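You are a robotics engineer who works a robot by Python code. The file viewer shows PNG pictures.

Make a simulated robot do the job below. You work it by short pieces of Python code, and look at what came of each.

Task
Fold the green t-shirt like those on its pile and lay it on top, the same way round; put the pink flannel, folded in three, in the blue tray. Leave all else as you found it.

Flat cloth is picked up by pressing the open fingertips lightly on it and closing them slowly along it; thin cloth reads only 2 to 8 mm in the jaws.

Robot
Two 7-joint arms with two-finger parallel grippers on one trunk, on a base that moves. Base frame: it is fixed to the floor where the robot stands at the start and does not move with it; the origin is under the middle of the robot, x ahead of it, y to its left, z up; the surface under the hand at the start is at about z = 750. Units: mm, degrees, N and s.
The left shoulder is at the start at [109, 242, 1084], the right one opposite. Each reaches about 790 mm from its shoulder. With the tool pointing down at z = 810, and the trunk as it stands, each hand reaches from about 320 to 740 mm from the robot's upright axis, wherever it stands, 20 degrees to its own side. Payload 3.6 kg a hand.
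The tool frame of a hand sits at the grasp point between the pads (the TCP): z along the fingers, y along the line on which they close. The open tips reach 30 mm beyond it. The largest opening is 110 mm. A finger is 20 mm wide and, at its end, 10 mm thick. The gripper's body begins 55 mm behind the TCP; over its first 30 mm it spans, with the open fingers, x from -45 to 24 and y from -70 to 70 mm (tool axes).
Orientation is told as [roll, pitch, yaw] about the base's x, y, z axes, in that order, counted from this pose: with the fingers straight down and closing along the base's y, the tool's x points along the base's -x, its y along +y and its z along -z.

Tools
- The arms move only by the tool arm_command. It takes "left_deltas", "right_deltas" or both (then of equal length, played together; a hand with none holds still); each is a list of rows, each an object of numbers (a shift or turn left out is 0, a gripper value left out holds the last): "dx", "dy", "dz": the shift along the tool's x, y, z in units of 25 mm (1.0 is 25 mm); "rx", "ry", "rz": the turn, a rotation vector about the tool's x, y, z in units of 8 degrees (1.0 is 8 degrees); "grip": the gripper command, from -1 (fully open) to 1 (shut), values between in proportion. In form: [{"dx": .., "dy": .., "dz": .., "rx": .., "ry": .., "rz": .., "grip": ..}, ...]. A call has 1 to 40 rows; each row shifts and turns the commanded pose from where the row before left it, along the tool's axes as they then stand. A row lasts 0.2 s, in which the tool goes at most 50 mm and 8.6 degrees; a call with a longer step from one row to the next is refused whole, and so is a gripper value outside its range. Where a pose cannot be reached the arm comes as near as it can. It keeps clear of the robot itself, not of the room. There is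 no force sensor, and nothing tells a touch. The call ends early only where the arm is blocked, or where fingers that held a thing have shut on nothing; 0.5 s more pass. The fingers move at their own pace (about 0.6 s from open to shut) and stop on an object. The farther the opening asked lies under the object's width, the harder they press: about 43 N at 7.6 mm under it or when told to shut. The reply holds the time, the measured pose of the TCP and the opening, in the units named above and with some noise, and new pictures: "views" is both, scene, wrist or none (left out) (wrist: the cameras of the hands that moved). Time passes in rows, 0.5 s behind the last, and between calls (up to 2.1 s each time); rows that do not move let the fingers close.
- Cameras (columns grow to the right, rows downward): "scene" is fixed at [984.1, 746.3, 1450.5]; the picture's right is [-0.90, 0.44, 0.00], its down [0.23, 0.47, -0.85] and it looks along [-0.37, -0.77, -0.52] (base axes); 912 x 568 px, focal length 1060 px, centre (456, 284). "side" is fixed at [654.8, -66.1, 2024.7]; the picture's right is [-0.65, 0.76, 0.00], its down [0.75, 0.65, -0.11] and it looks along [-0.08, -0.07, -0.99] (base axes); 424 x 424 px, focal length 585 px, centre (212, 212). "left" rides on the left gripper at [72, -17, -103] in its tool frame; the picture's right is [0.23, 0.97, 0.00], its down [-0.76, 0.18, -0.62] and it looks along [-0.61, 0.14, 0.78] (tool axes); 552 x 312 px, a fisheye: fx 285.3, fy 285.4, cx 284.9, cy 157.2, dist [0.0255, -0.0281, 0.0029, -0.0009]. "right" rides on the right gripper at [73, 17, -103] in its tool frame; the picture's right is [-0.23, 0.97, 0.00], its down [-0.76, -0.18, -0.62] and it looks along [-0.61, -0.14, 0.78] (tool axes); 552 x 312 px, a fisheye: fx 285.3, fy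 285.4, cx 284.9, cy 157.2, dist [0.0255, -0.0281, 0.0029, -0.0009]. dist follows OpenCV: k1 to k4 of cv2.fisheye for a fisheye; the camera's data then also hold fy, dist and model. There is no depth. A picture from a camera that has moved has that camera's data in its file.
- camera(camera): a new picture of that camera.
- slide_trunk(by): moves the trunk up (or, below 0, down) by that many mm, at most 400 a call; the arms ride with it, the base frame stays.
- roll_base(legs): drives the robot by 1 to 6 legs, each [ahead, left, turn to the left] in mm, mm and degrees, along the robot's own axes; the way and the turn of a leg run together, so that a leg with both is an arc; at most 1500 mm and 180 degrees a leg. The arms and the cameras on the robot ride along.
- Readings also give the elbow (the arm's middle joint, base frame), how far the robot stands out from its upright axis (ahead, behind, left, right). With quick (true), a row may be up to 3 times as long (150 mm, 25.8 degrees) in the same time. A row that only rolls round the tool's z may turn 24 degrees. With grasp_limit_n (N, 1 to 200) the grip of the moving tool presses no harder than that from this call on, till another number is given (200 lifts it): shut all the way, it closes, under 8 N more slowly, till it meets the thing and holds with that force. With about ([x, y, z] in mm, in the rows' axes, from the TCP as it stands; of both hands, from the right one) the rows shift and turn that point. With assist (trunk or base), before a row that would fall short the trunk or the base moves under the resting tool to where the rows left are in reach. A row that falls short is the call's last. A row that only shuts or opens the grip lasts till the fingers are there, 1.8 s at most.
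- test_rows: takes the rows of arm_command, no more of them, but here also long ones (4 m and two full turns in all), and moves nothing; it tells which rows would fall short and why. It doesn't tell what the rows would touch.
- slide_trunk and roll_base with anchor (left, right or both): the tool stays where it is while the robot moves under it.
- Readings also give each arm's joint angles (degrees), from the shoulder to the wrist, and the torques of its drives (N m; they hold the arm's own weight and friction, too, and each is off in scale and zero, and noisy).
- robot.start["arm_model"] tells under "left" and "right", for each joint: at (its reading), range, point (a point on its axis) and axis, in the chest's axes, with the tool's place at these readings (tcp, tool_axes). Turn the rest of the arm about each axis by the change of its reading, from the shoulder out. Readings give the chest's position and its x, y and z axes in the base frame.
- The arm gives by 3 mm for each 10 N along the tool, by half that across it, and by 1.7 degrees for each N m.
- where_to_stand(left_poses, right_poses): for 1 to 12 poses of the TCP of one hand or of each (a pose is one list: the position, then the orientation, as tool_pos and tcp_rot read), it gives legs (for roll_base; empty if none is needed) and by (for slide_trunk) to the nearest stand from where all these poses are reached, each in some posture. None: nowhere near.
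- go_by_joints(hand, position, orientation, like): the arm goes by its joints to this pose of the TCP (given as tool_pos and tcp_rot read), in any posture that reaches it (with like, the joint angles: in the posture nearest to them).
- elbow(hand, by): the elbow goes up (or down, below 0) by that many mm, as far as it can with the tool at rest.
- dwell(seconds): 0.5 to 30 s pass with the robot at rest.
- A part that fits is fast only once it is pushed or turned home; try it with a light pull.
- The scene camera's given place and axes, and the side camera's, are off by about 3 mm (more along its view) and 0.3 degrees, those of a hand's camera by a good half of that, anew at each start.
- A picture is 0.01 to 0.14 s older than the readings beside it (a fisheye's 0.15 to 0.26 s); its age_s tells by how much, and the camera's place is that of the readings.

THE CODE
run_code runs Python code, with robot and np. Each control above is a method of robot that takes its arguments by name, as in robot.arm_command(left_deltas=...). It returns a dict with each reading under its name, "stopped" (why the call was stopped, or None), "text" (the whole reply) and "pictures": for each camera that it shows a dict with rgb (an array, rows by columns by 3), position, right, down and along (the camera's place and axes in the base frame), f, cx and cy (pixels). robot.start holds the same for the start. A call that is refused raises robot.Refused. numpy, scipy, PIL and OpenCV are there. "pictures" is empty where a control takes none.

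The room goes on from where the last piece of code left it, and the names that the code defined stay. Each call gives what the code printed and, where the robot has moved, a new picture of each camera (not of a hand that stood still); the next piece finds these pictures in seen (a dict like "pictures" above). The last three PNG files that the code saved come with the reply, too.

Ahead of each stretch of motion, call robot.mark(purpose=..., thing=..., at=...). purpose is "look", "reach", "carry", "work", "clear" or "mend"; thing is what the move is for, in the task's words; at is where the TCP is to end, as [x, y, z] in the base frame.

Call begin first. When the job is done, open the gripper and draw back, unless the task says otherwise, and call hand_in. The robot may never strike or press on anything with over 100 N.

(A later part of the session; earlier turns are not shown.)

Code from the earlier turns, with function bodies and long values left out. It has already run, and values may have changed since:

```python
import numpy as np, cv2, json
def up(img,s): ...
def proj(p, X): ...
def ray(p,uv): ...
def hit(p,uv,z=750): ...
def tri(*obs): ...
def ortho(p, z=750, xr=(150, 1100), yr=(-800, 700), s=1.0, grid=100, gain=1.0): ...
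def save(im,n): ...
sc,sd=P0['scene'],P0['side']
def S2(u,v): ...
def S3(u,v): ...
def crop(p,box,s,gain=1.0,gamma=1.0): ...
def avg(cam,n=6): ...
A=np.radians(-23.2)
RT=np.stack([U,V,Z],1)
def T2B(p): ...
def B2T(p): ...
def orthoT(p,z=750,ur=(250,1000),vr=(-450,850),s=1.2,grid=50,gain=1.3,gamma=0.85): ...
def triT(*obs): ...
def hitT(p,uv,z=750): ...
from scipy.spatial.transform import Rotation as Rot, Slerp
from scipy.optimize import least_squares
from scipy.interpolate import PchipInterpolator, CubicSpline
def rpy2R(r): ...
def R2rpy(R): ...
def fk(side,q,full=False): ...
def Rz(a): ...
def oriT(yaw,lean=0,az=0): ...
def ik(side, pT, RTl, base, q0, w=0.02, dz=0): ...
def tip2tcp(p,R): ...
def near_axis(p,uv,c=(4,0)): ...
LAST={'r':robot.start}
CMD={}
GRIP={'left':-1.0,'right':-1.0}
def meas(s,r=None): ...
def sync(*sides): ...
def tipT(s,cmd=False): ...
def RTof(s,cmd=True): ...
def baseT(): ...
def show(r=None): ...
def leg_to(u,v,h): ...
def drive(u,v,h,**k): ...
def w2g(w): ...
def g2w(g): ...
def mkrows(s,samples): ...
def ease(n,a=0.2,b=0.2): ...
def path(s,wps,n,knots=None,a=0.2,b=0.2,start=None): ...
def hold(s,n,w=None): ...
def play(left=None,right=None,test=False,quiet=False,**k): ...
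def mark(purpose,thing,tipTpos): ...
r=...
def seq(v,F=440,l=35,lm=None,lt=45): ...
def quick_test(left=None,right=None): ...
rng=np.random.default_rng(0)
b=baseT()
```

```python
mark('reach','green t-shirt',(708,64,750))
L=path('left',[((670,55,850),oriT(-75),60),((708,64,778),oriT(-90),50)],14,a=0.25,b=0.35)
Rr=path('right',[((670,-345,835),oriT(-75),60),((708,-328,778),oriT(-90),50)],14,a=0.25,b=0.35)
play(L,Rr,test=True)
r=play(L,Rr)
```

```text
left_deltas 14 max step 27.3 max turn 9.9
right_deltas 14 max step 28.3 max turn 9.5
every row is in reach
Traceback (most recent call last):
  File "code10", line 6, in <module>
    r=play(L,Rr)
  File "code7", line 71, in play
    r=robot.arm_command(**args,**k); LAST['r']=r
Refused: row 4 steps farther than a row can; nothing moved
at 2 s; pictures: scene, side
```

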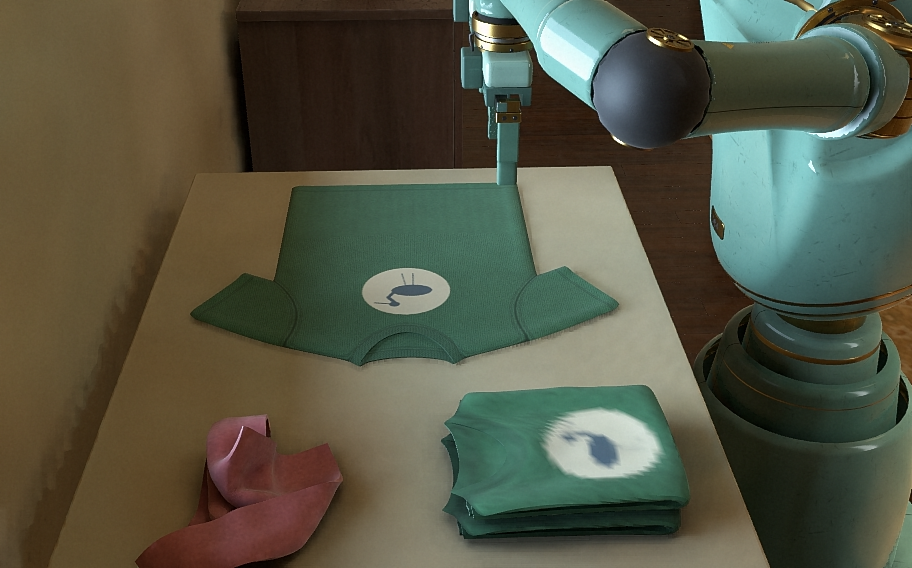

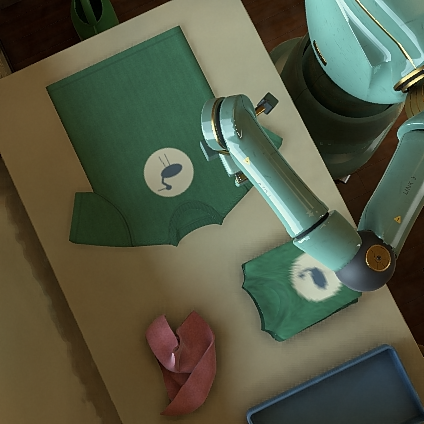

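```python
def stepmax(s,sm):
    rows,_=mkrows(s,sm)
    return max(25*np.linalg.norm([r['dx'],r['dy'],r['dz']]) for r in rows),max(8*np.linalg.norm([r['rx'],r['ry'],r['rz']]) for r in rows)
def plan(left=None,right=None,vmax=40,wmax=8.2,nmin=2,**k):
    for n in range(nmin,120):
        out={s:(path(s,w,n,**k) if w is not None else None) for s,w in (('left',left),('right',right))}
        if all(sm is None or (lambda m:m[0]<=vmax and m[1]<=wmax)(stepmax(s,sm)) for s,sm in out.items()): return out['left'],out['right']
    raise ValueError
L,Rr=plan([((670,55,850),oriT(-68),60),((708,64,778),oriT(-90),50)],[((670,-345,835),oriT(-68),60),((708,-328,778),oriT(-90),50)],a=0.2,b=0.25)
print(len(L),quick_test(L,Rr))
r=play(L,Rr)
```

```text
15 every row is in reach
t 6.1 stopped None base (np.float64(45.7), np.float64(-135.0), np.float64(-0.2)) chest [72.8, -175.9, 1088.6]
  left tip [707.1  65.  778.6] cmd [708.  64. 778.] rpyT [ -0.2  -0.2 -90.1] open 50.2 q [  82   18  -57   54   99 -119  -21] tau [20.92, 0.54, 3.67, 4.35, -0.12, -0.06, -0.09]
  right tip [ 707.6 -327.2  778.5] cmd [ 708. -328.  778.] rpyT [ -0.1   0.  -90. ] open 49.8 q [ 106   19 -115   54  -98   85  -82] tau [16.13, -0.03, 5.98, -1.3, -0.13, -0.04, 0.08]
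at 6 s; pictures: scene, right, left, side
```

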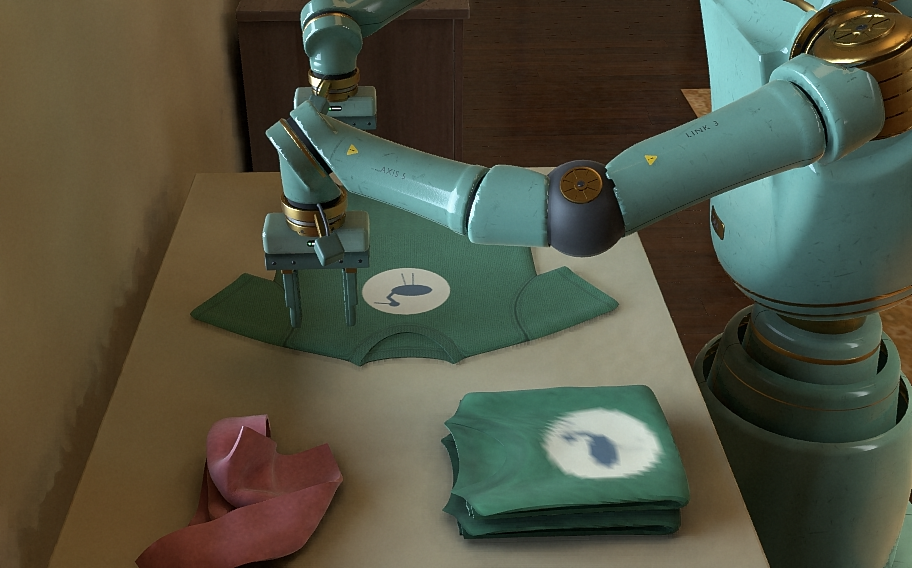

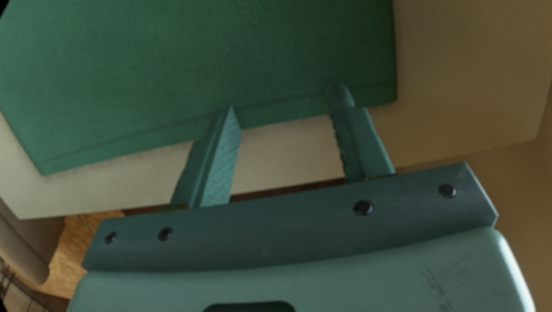

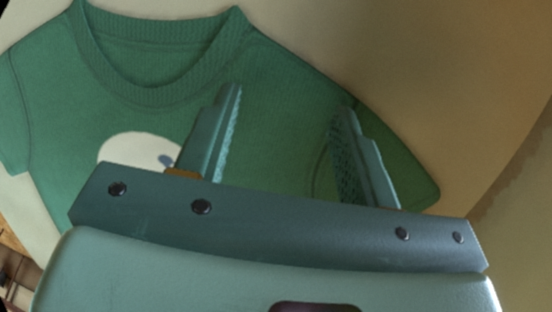

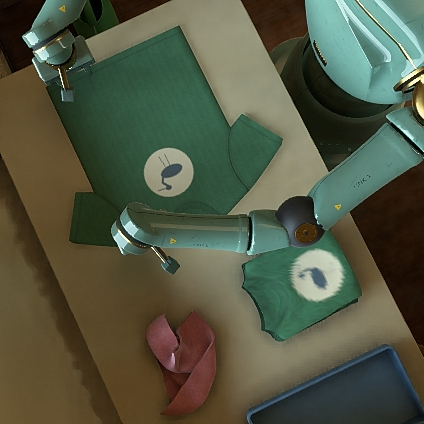

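```python
pl,pr=seen['left'],seen['right']
def overlay(p,s,pts,scale=3,gain=1.5):
    im=crop(p,(0,0,p['rgb'].shape[1],p['rgb'].shape[0]),scale,gain,0.8)
    for X,c in pts:
        uv=(proj(p,T2B(X))+.5)*scale-.5; cv2.circle(im,tuple(np.round(uv).astype(int)),4,c,1)
    return im
def fingerpts(s,dz=0):
    p,R=meas(s); w=LAST['r'][s+'_opening']; out=[]
    for sy in (-1,1):
        for x in (-10,10):
            for y in (w/2,w/2+10):
                out.append(B2T(p+R@np.array([x,sy*y,30]))+[0,0,dz])
    return out
for s,p,n in (('left',pl,'a.png'),('right',pr,'b.png')):
    pts=[(X,(255,0,0)) for X in fingerpts(s)]+[(X,(255,255,0)) for X in fingerpts(s,-26)]+[(X,(0,255,255)) for X in [(670.1,104.4,752),(561.7,105.4,752),(876,-9,752),(783,-344,752),(451,-343,752),(357,-7,752)]]
    save(overlay(p,s,pts),n)
```

```text
at 6 s; pictures: a.png, b.png
```

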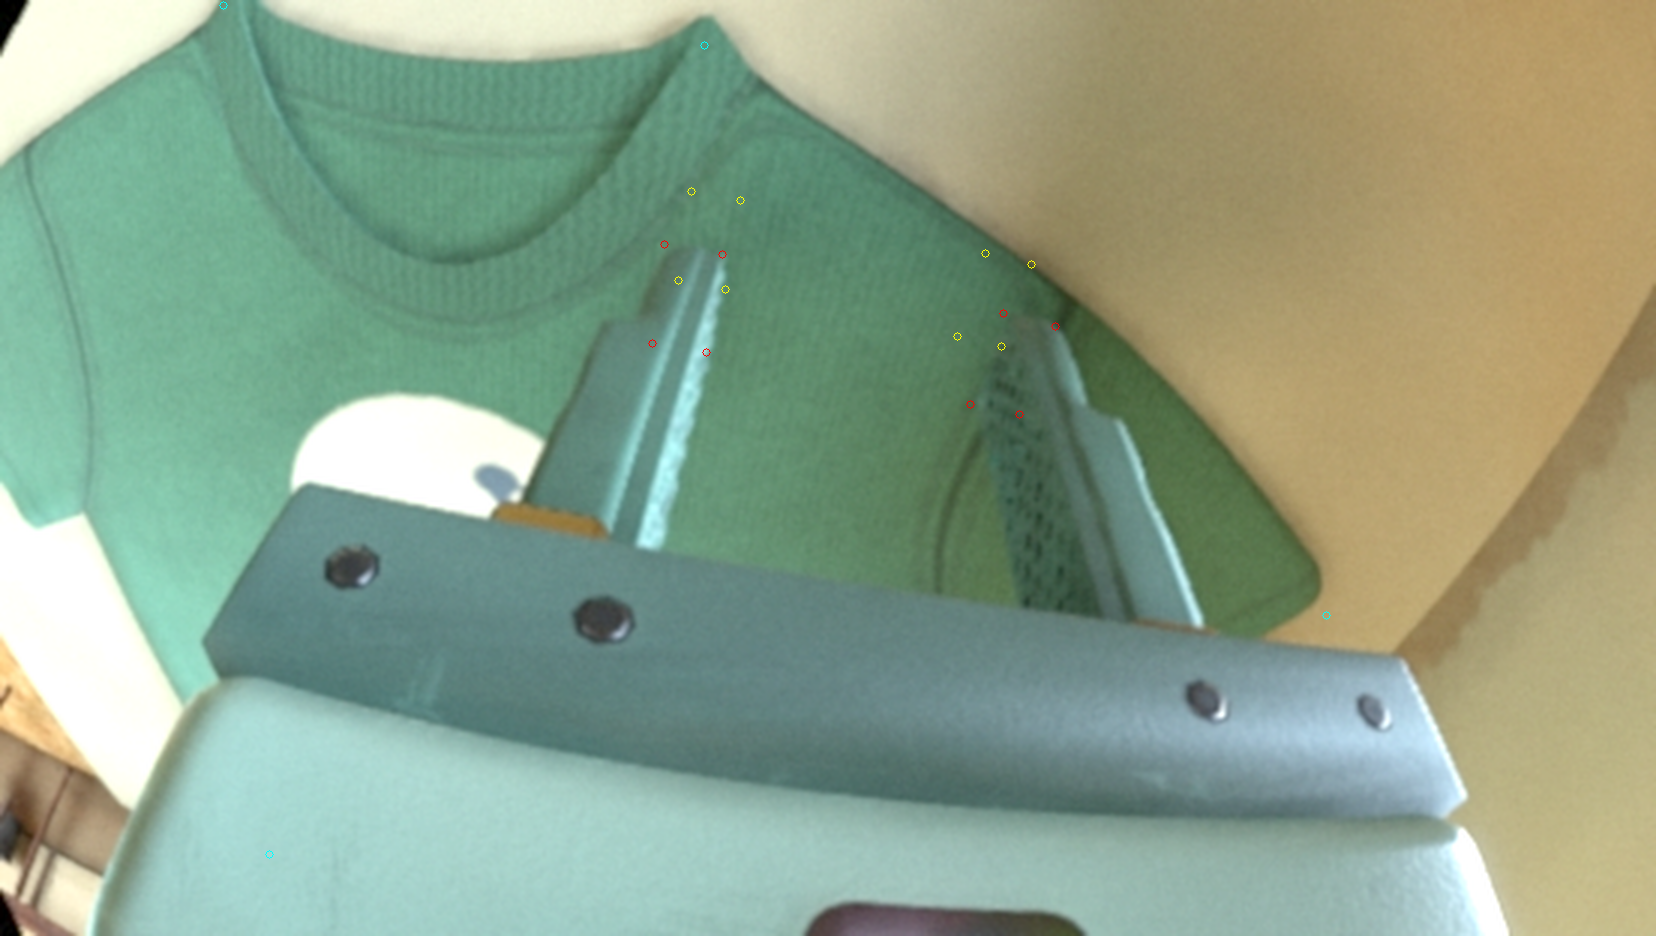

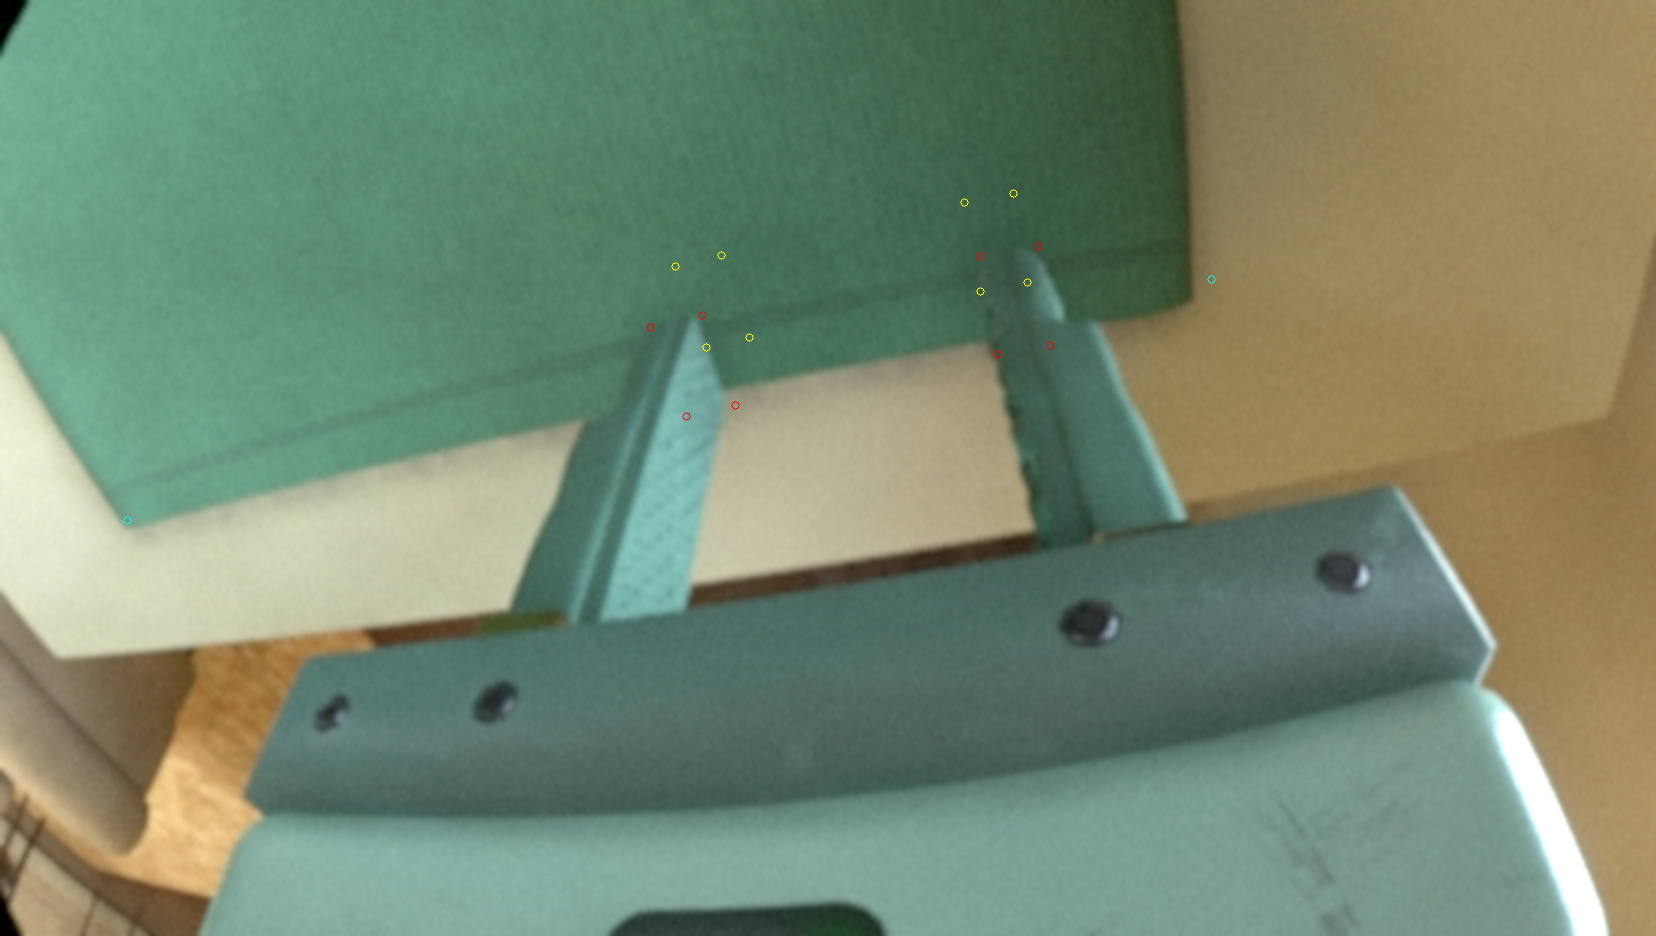

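```python
def fitplane(p,obs):
    def f(x): return np.concatenate([proj(p,T2B([X[0]+x[0],X[1]+x[1],x[2]]))-np.array(S3(*uv)) for X,uv in obs])
    r=least_squares(f,[0,0,752]); return r.x.round(1),r.fun.round(1)
print(fitplane(pl,[((670.1,104.4),(707,15)),((876,-9),(1322,585)),((412,-97.2),(38,525)),((448.7,-83.1),(85,512))]))
print(fitplane(pr,[((782,-343.5),(1192,299)),((451,-343),(133,526))]))
def jac_force(s,r):
    # vertical force equivalent of the shoulder/elbow torques
    q=np.array(r[s+'_joint angles']); Cc=np.array(r['chest axes']).T; P0_,_=fk(s,q); J=[]
    for i in range(7):
        dq=q.copy(); dq[i]+=0.01; J.append(Cc@(fk(s,dq)[0]-P0_)/np.radians(0.01)/1000)
    return np.array(J)
for s in ('left','right'): print(jac_force(s,LAST['r'])[:,2].round(2))
L=path('left',[((709,66,758),oriT(-90),None)],4,b=0.5); Rr=path('right',[((706,-334,758),oriT(-90),None)],4,b=0.5)
r=play(L,Rr)
```

```text
(array([ -1.8,   5. , 744.9]), array([-0.5, -1. , -0.1,  0.6,  1.3, -0.6,  0.5,  1.3]))
(array([ -2.9,  -5.3, 750.3]), array([-0.1, -0.7,  0.3,  1. ]))
[ 0.55 -0.02  0.21  0.16  0.    0.   -0.  ]
[ 0.55  0.    0.22 -0.09  0.    0.    0.  ]
t 7.3 stopped None base (np.float64(45.7), np.float64(-135.0), np.float64(-0.2)) chest [72.7, -175.9, 1088.6]
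  left tip [708.4  66.6 758.4] cmd [709.  66. 758.] rpyT [ -0.3  -0.2 -90.2] open 50.2 q [  81   17  -57   52   96 -116  -25] tau [20.52, 0.95, 3.46, 5.09, -0.26, 0.06, -0.05]
  right tip [ 705.2 -333.3  759. ] cmd [ 706. -334.  758.] rpyT [ -0.1  -0.1 -89.9] open 49.8 q [ 104   19 -115   54  -98   83  -82] tau [15.55, -0.66, 6.04, -1.56, -0.06, 0.02, 0.07]
at 7 s; pictures: scene, right, left, side
```

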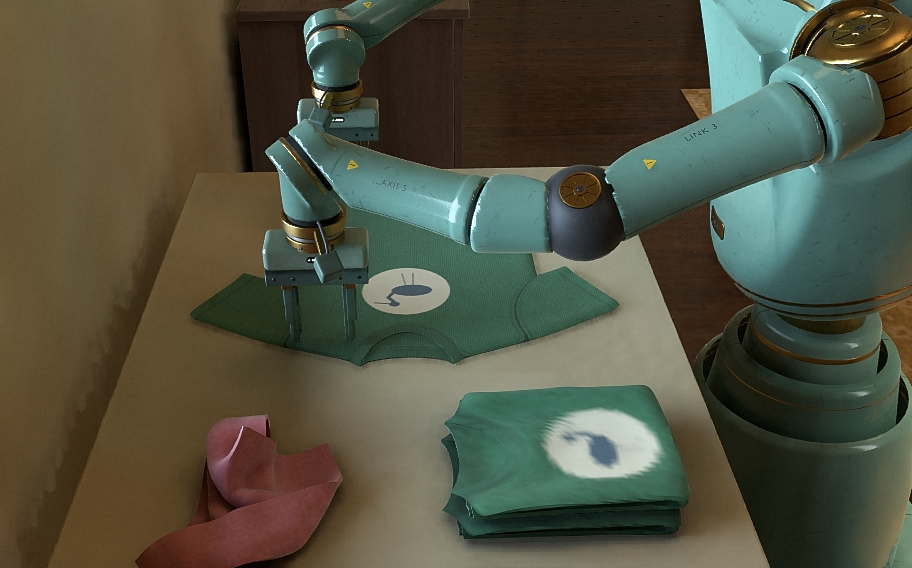

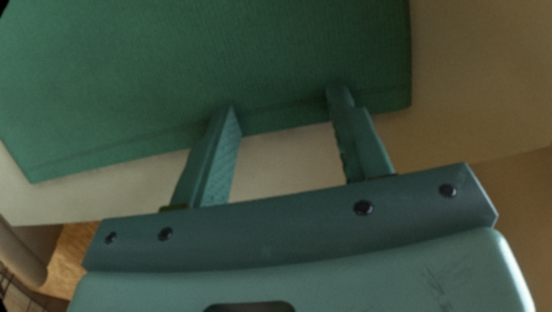

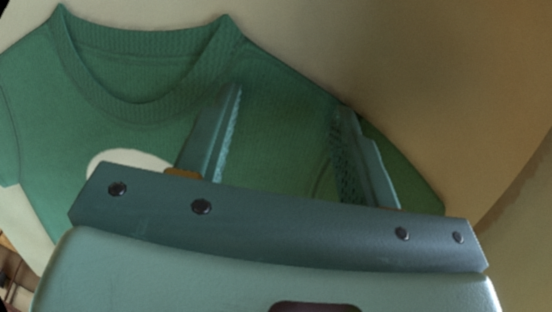

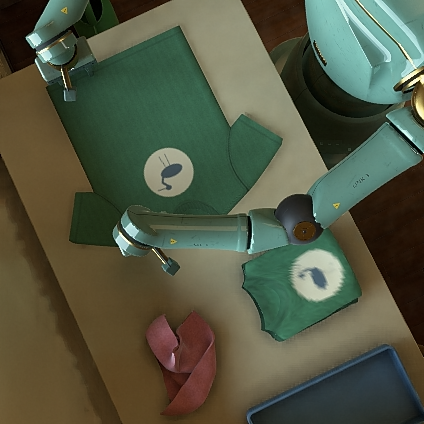

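```python
def fz(s,r,ref):
    J=jac_force(s,r)[:,2]; d=np.array(ref[s+'_joint torques'])-np.array(r[s+'_joint torques'])
    return float(J[:4]@d[:4]/(J[:4]@J[:4]))
def touch(sides,step=2.5,fmin=5,zmin=740,ref=None):
    ref=ref or LAST['r']; act=list(sides)
    while act:
        a={s:[(tipT(s,True)-[0,0,step],RTof(s),None)] for s in act}
        r=play(quiet=True,**a)
        for s in list(act):
            f=fz(s,r,ref); print(s,'cmd z',tipT(s,True)[2].round(1),'meas',tipT(s)[2].round(1),'F',round(f,1),r[s+'_joint torques'][:4])
            if f>fmin or tipT(s,True)[2]<=zmin or r['stopped']: act.remove(s)
REF=LAST['r']
touch(['left','right'],step=3,fmin=4,zmin=742)
show()
```

```text
left cmd z 755.0 meas 756.1 F -0.7 [21.13, 0.27, 3.57, 4.31]
right cmd z 755.0 meas 755.9 F -0.9 [16.28, 0.27, 5.73, -1.27]
left cmd z 752.0 meas 752.7 F -0.4 [20.99, 0.31, 3.47, 4.38]
right cmd z 752.0 meas 754.3 F 2.3 [14.48, -0.45, 5.13, -1.24]
left cmd z 749.0 meas 749.5 F -0.6 [21.0, 0.19, 3.65, 4.46]
right cmd z 749.0 meas 753.9 F 6.1 [12.65, -0.17, 3.66, -0.76]
left cmd z 746.0 meas 748.4 F 2.6 [19.21, 0.42, 2.99, 4.1]
left cmd z 743.0 meas 748.1 F 8.0 [16.23, 0.23, 2.02, 3.14]
t 10.0 stopped None base (np.float64(45.7), np.float64(-135.0), np.float64(-0.2)) chest [71.5, -175.4, 1088.9]
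  left tip [708.2  66.9 748.1] cmd [709.  66. 743.] rpyT [ -0.2  -0.2 -90.2] open 50.2 q [  80   16  -57   50   94 -113  -27] tau [16.23, 0.23, 2.02, 3.14, -0.29, 0.14, -0.08]
  right tip [ 705.1 -333.6  754. ] cmd [ 706. -334.  749.] rpyT [  0.   -0.1 -90. ] open 49.8 q [ 104   19 -115   53  -98   82  -82] tau [12.31, -0.6, 4.17, -1.07, 0.09, 0.16, 0.02]
at 10 s; pictures: scene, right, left, side
```

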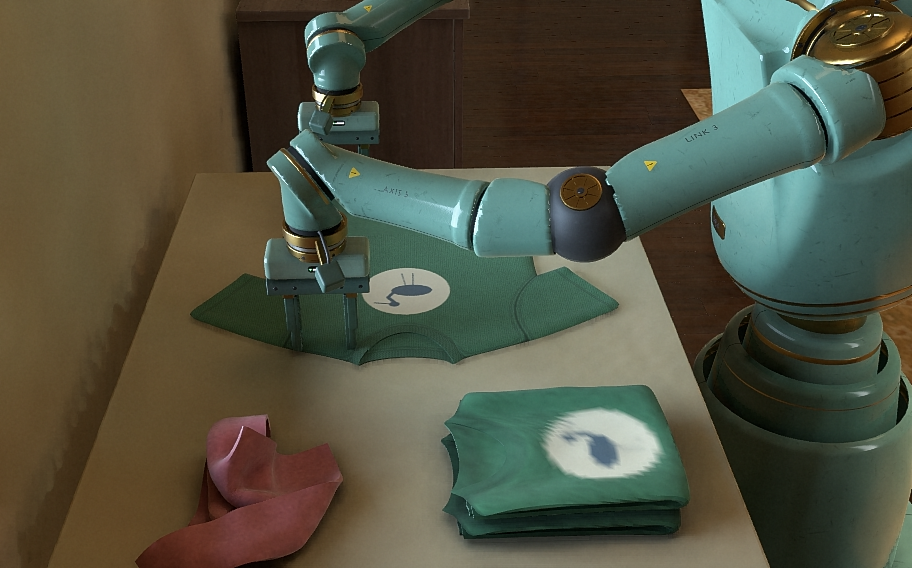

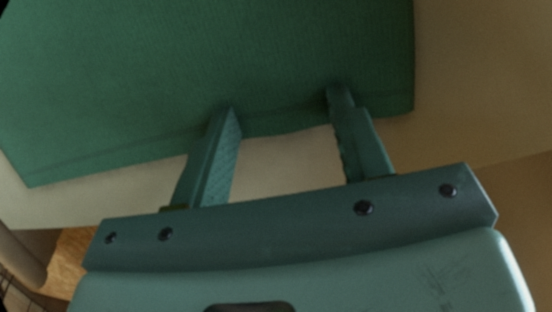

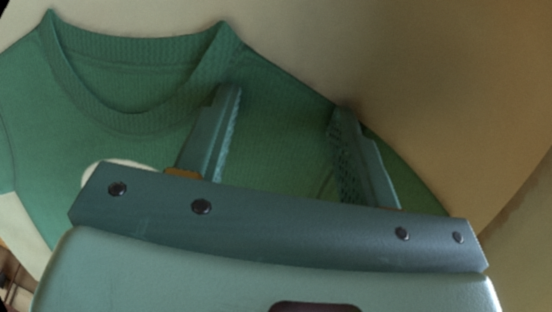

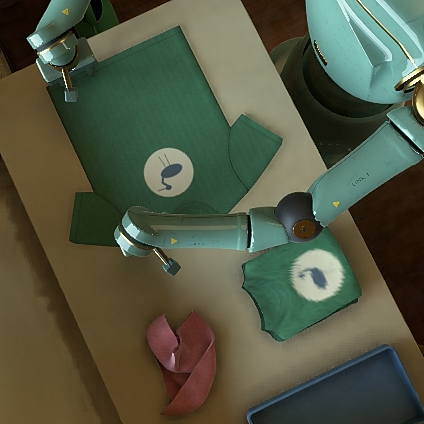

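```python
def closing(s,ws): return [(tipT(s,True),RTof(s),w) for w in ws]
ws=[45,40,35,30,25,20,15,10,0,0]
r=play(closing('left',ws),closing('right',ws))
def wrists(gain=1.5):
    ims=[]
    for c in ('left','right'):
        p=robot.camera(camera=c)['pictures'][c]; seen[c]=p
        ims.append(crop(p,(0,0,552,312),2,gain,0.8))
    return np.vstack(ims)
save(wrists(),'a.png')
```

```text
t 18.0 stopped None base (np.float64(45.7), np.float64(-135.0), np.float64(-0.2)) chest [71.6, -175.4, 1088.8]
  left tip [708.3  66.2 748.2] cmd [709.  66. 743.] rpyT [  0.1  -0.1 -90.1] open 4.0 q [  80   17  -57   51   94 -113  -26] tau [16.61, 0.89, 2.19, 3.43, -0.35, 0.16, -0.06]
  right tip [ 705.3 -333.4  754.1] cmd [ 706. -334.  749.] rpyT [  0.1  -0.1 -90. ] open 3.0 q [ 104   19 -115   53  -98   82  -82] tau [13.13, 0.09, 4.26, -1.08, -0.09, 0.0, 0.03]
at 19 s; pictures: scene, right, left, side, a.png
```

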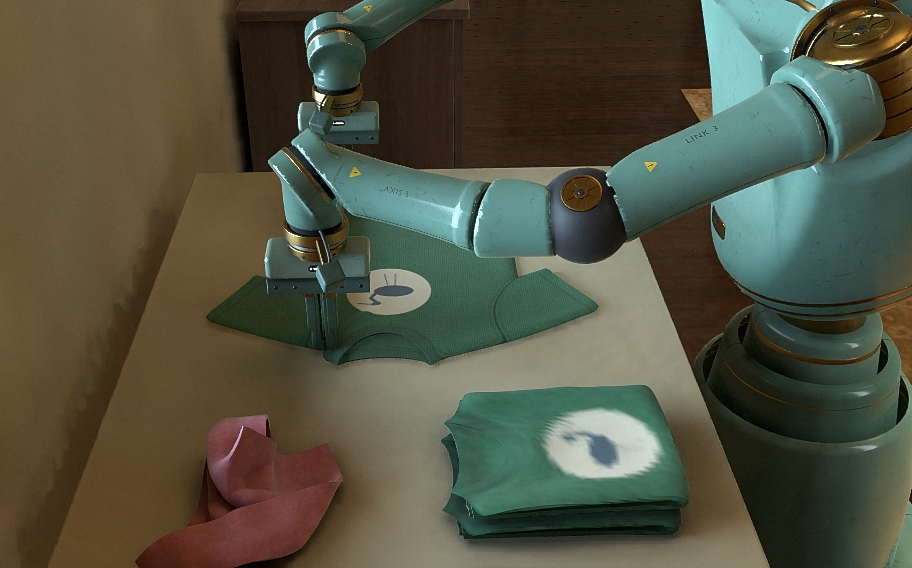

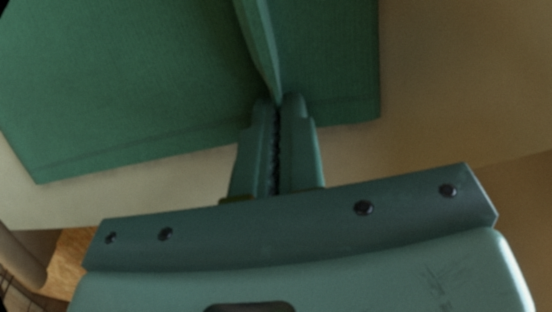

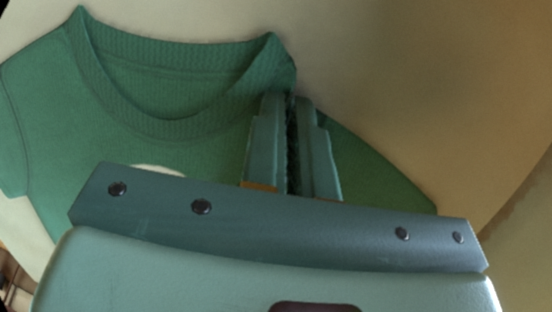

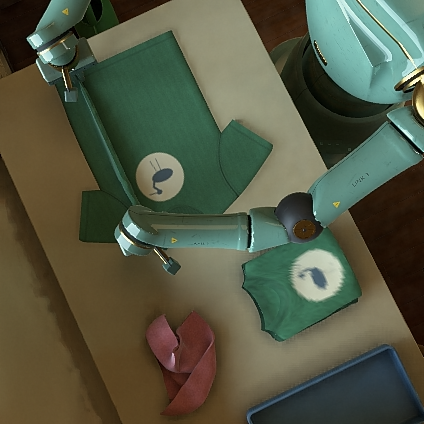

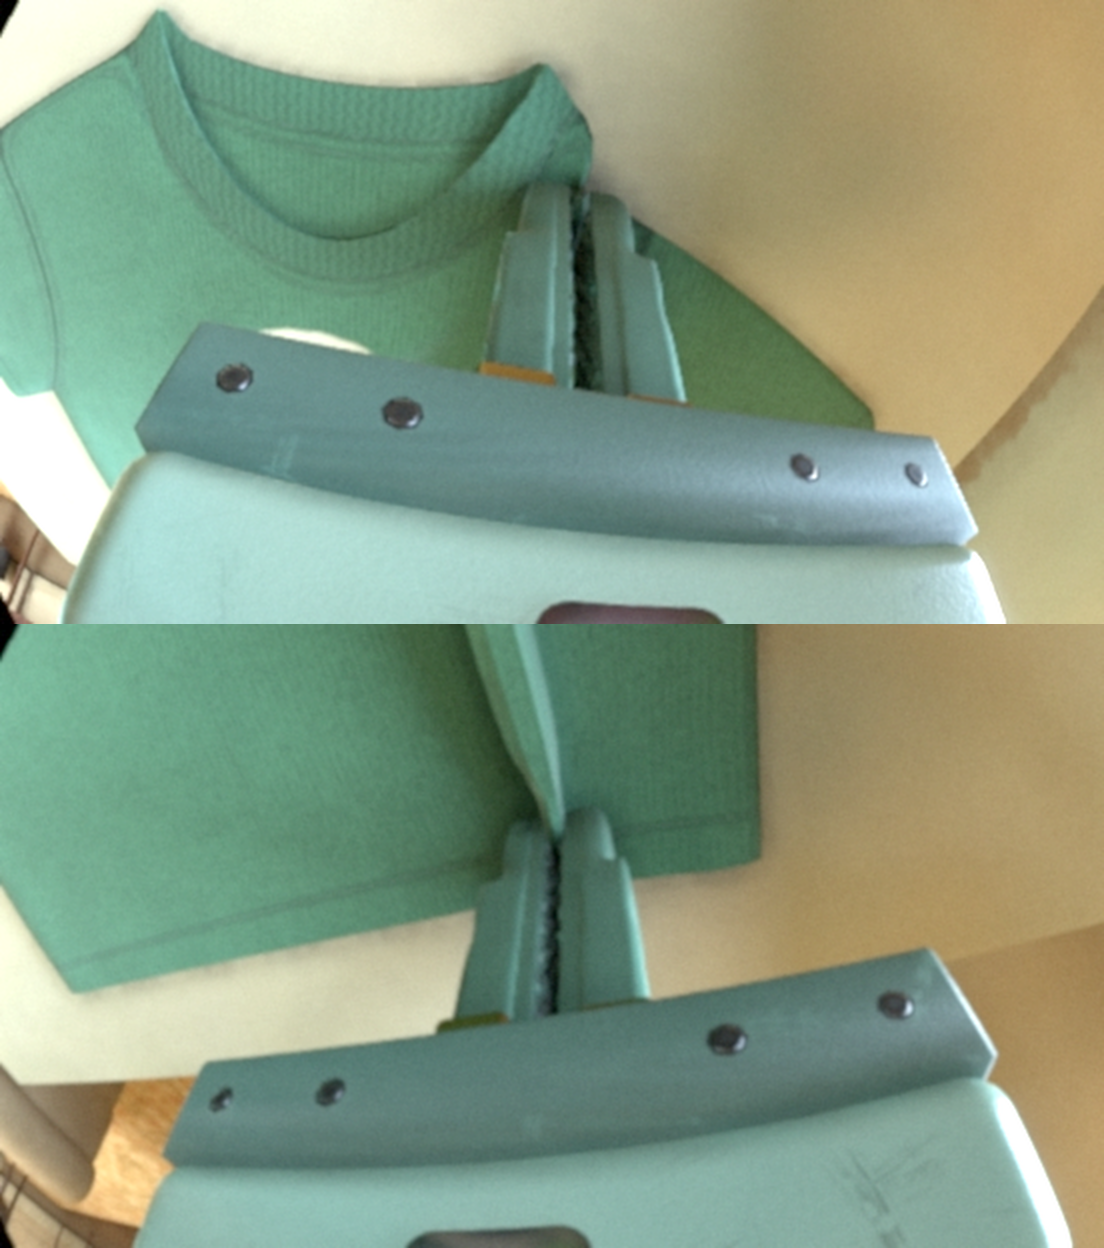

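```python
mark('work','green t-shirt',(790,85,1105))
DZ={'left':-2.5,'right':3.3}   # told z minus true z
def two(fn): return fn('left'),fn('right')
VV={'left':66,'right':-334}; DU={'left':1.0,'right':-2.0}
def W1(s,lst): return [((u+DU[s],VV[s]+dv,z+DZ[s]),oriT(-90,l),None) for u,dv,z,l in lst]
L,Rr=plan(*two(lambda s:W1(s,[(710,2,800,2),(730,12,920,16)])),vmax=25,a=0.3,b=0.25)
print(len(L),quick_test(L,Rr))
r=play(L,Rr)
save(wrists(),'a.png')
```

```text
10 every row is in reach
t 21.7 stopped None base (np.float64(45.7), np.float64(-135.0), np.float64(-0.2)) chest [73.3, -176.1, 1087.7]
  left tip [730.8  79.  918.7] cmd [731.   78.  917.5] rpyT [ 15.7  -0.2 -90.1] open 4.0 q [  90   26  -54   73  102 -125  -11] tau [20.12, 0.67, 4.72, 3.61, -0.44, 0.01, -0.1]
  right tip [ 727.2 -321.1  924. ] cmd [ 728.  -322.   923.3] rpyT [ 16.1  -0.1 -90.1] open 3.0 q [ 124   26 -115   74 -103   82  -69] tau [14.85, -0.08, 7.55, -2.0, -0.41, -0.18, 0.04]
at 22 s; pictures: scene, right, left, side, a.png
```

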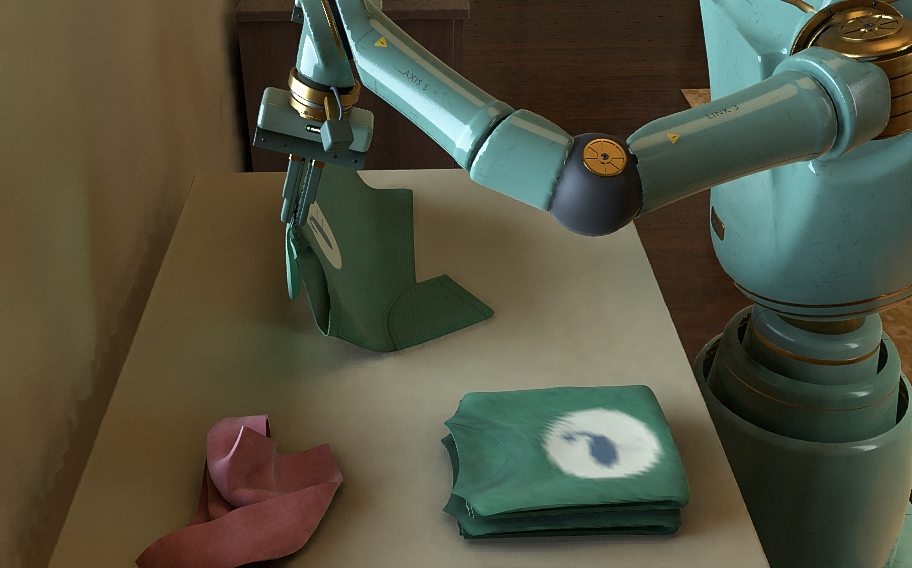

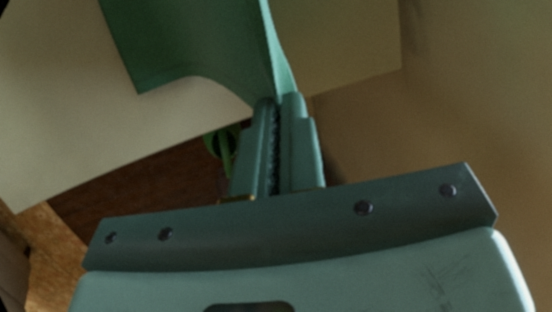

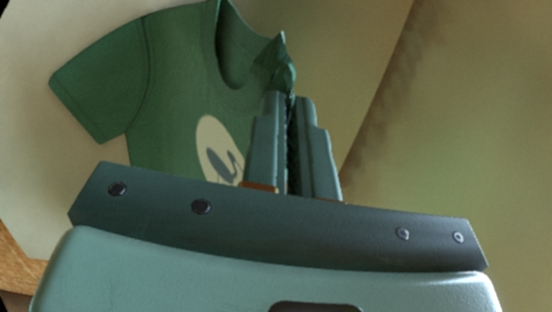

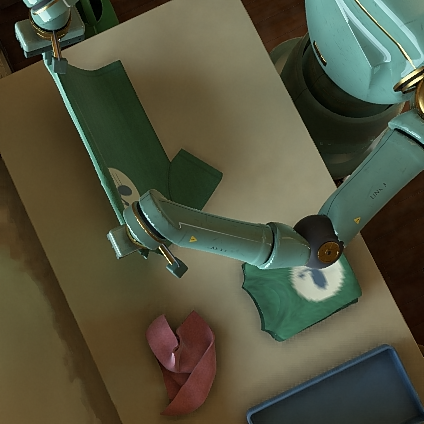

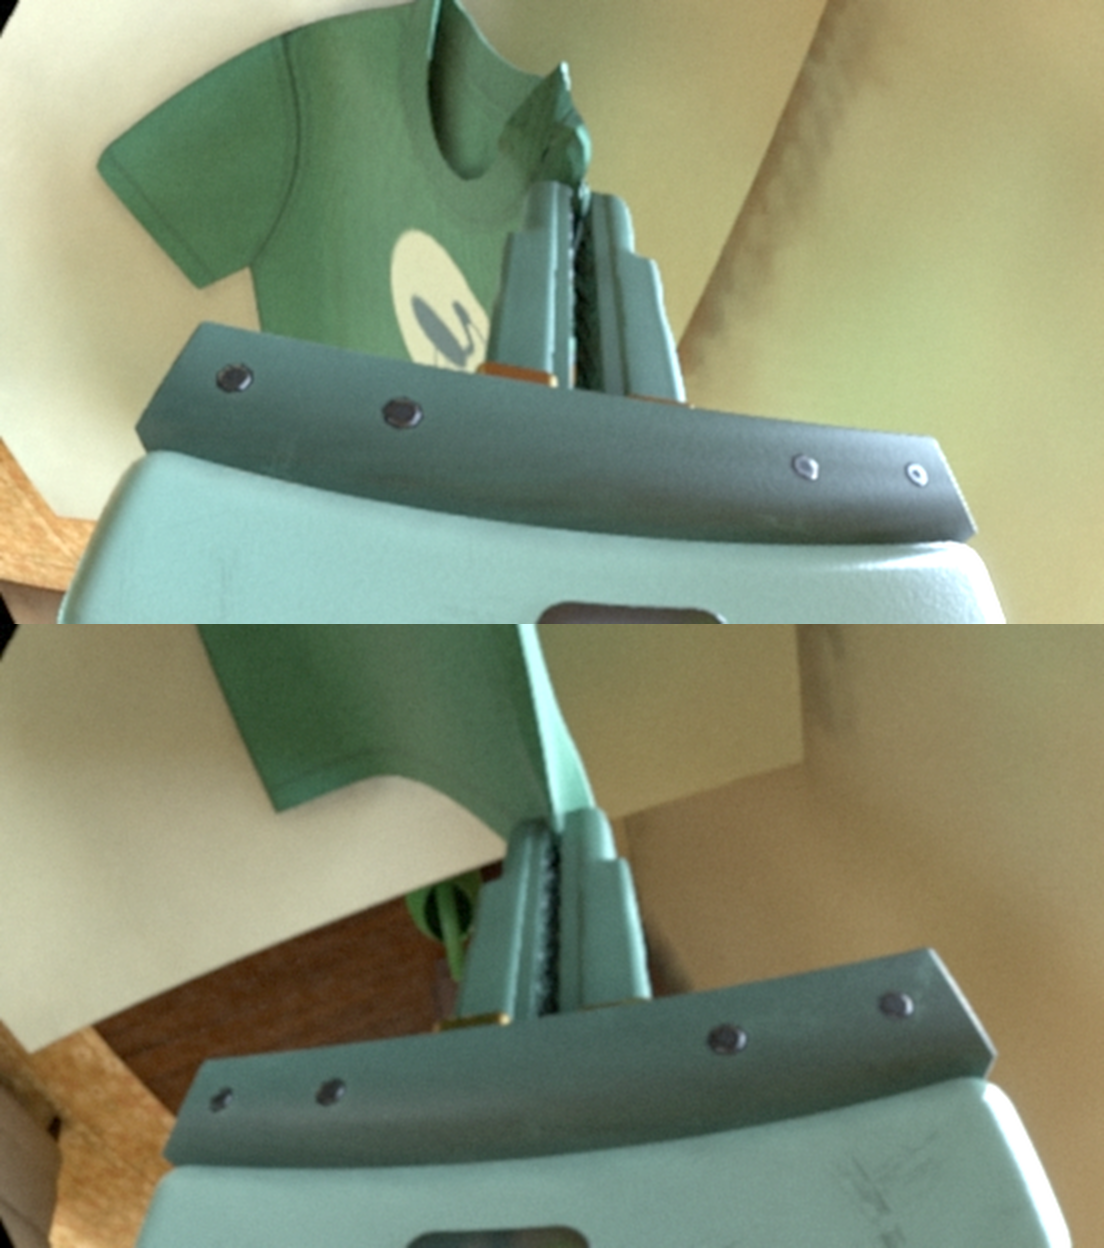

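```python
L,Rr=plan(*two(lambda s:W1(s,[(770,25,1020,30),(800,35,1102,42)])),vmax=25,a=0.3,b=0.4)
rest=lambda s:W1(s,[(640,35,950,32),(440,35,760,19)])
print(len(L),quick_test(L+rest('left'),Rr+rest('right')))
r=play(L,Rr)
save(wrists(),'a.png')
```

```text
11 every row is in reach
t 25.0 stopped None base (np.float64(45.7), np.float64(-135.0), np.float64(-0.2)) chest [73.2, -176.1, 1087.8]
  left tip [ 800.7  102.1 1100.1] cmd [ 801.   101.  1099.5] rpyT [ 42.1  -0.1 -89.8] open 4.0 q [ 103   25  -48   68   83 -112  -25] tau [20.18, 0.24, 3.92, 3.94, -0.64, 0.27, 0.02]
  right tip [ 797.6 -297.8 1106.5] cmd [ 798.  -299.  1105.3] rpyT [ 42.   -0.2 -90.2] open 3.0 q [ 136   22 -110   66 -112   76  -65] tau [14.23, -0.23, 6.88, -2.6, -0.63, -0.34, 0.1]
at 26 s; pictures: scene, right, left, side, a.png
```

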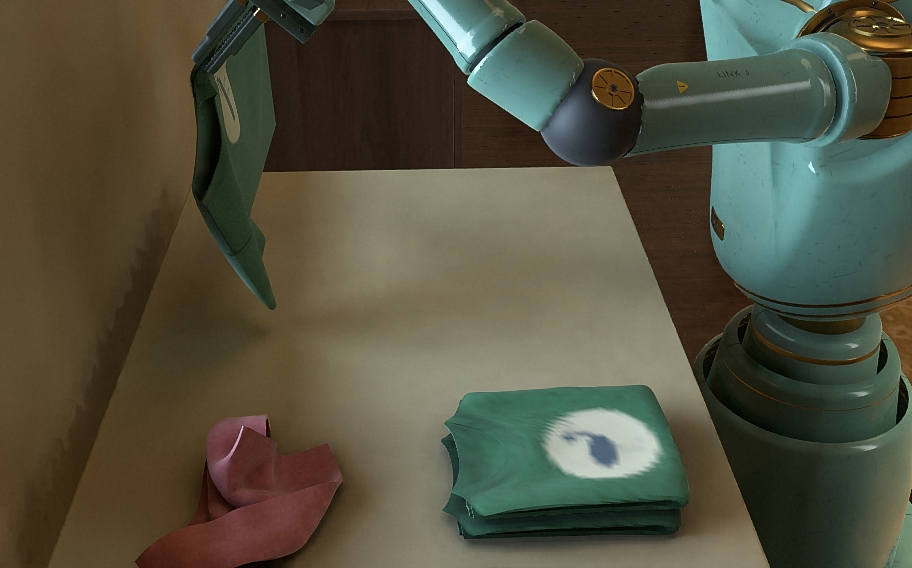

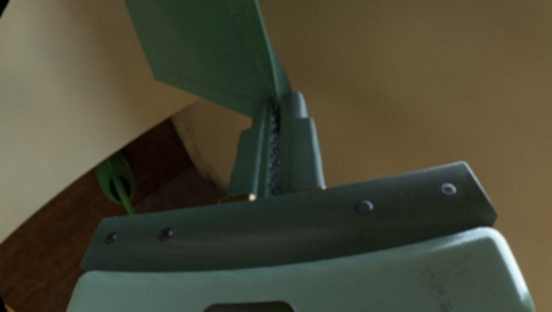

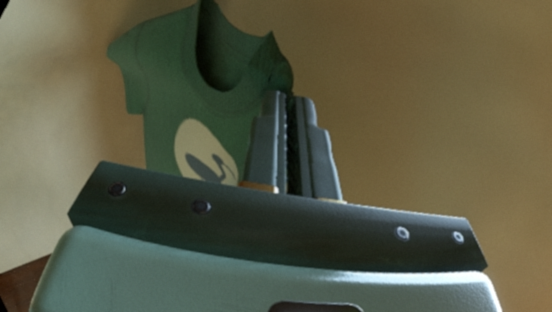

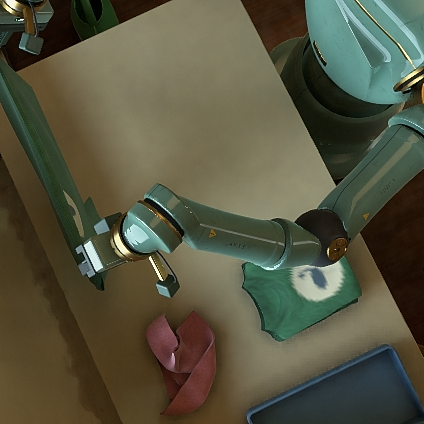

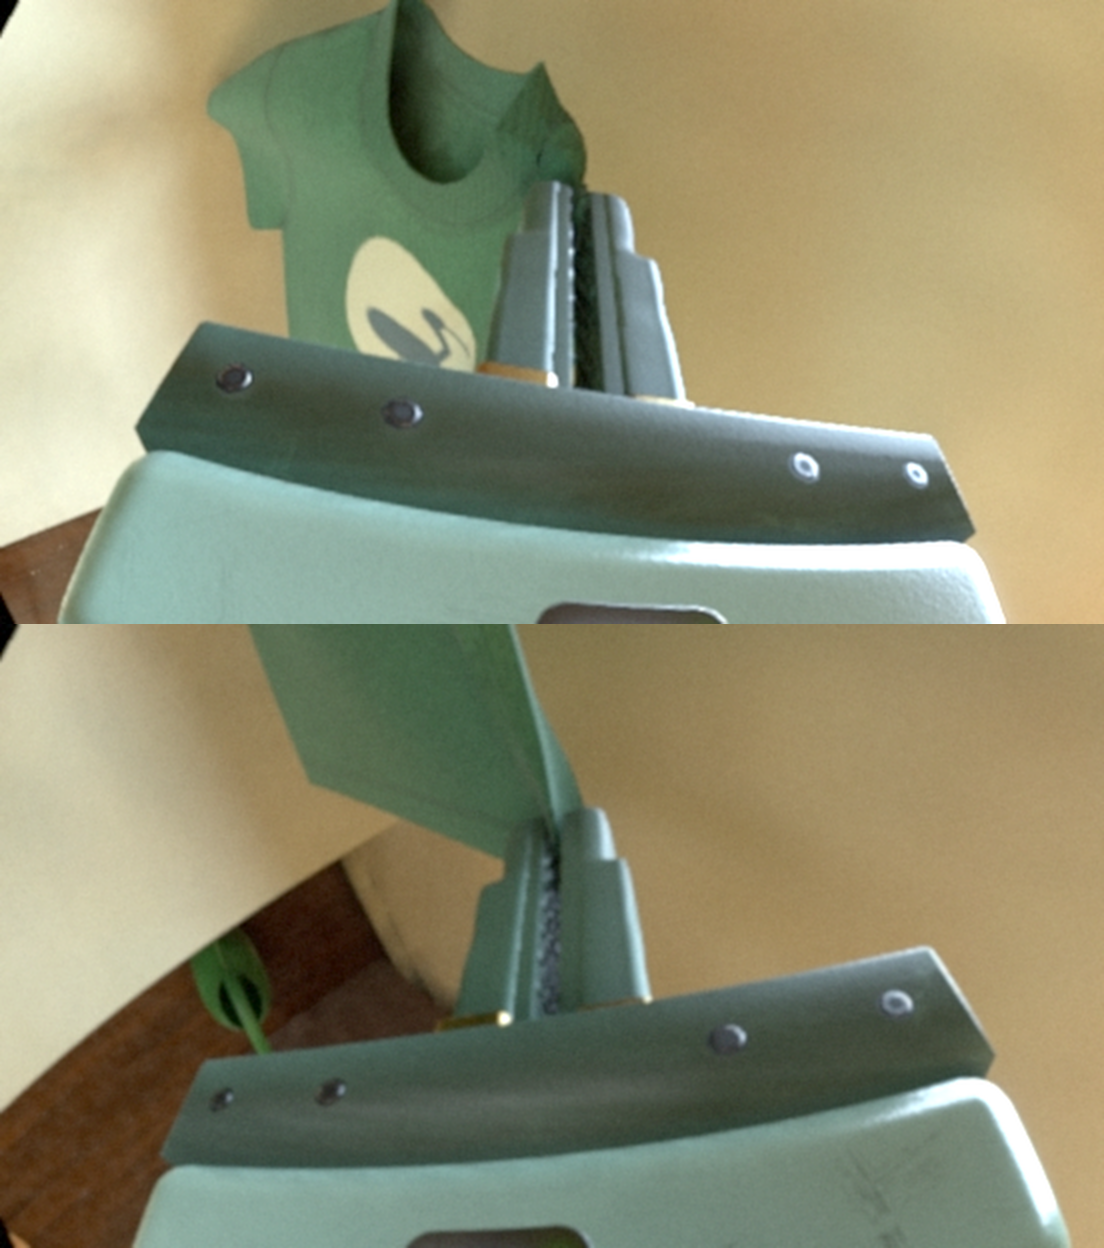

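```python
s1=robot.camera(camera='scene')['pictures']['scene']; pl=robot.camera(camera='left')['pictures']['left']
save(crop(s1,(150,0,350,330),4,1.8,0.7),'a.png'); save(crop(pl,(80,0,300,180),6,1.8,0.7),'b.png')
print(triT((s1,(273,309)),(pl,(104,50))))
print(triT((s1,(265,238)),(pl,(125,113))))
print(triT((s1,(250,215)),(pl,(141,114))))
```

```text
(array([768.3,  34.7, 783.8]), array([3.7, 3.7]))
(array([782.5, -45.6, 833.4]), array([2.4, 2.4]))
(array([794.4, -27.9, 873.9]), array([2.1, 2.1]))
at 26 s; pictures: a.png, b.png
```

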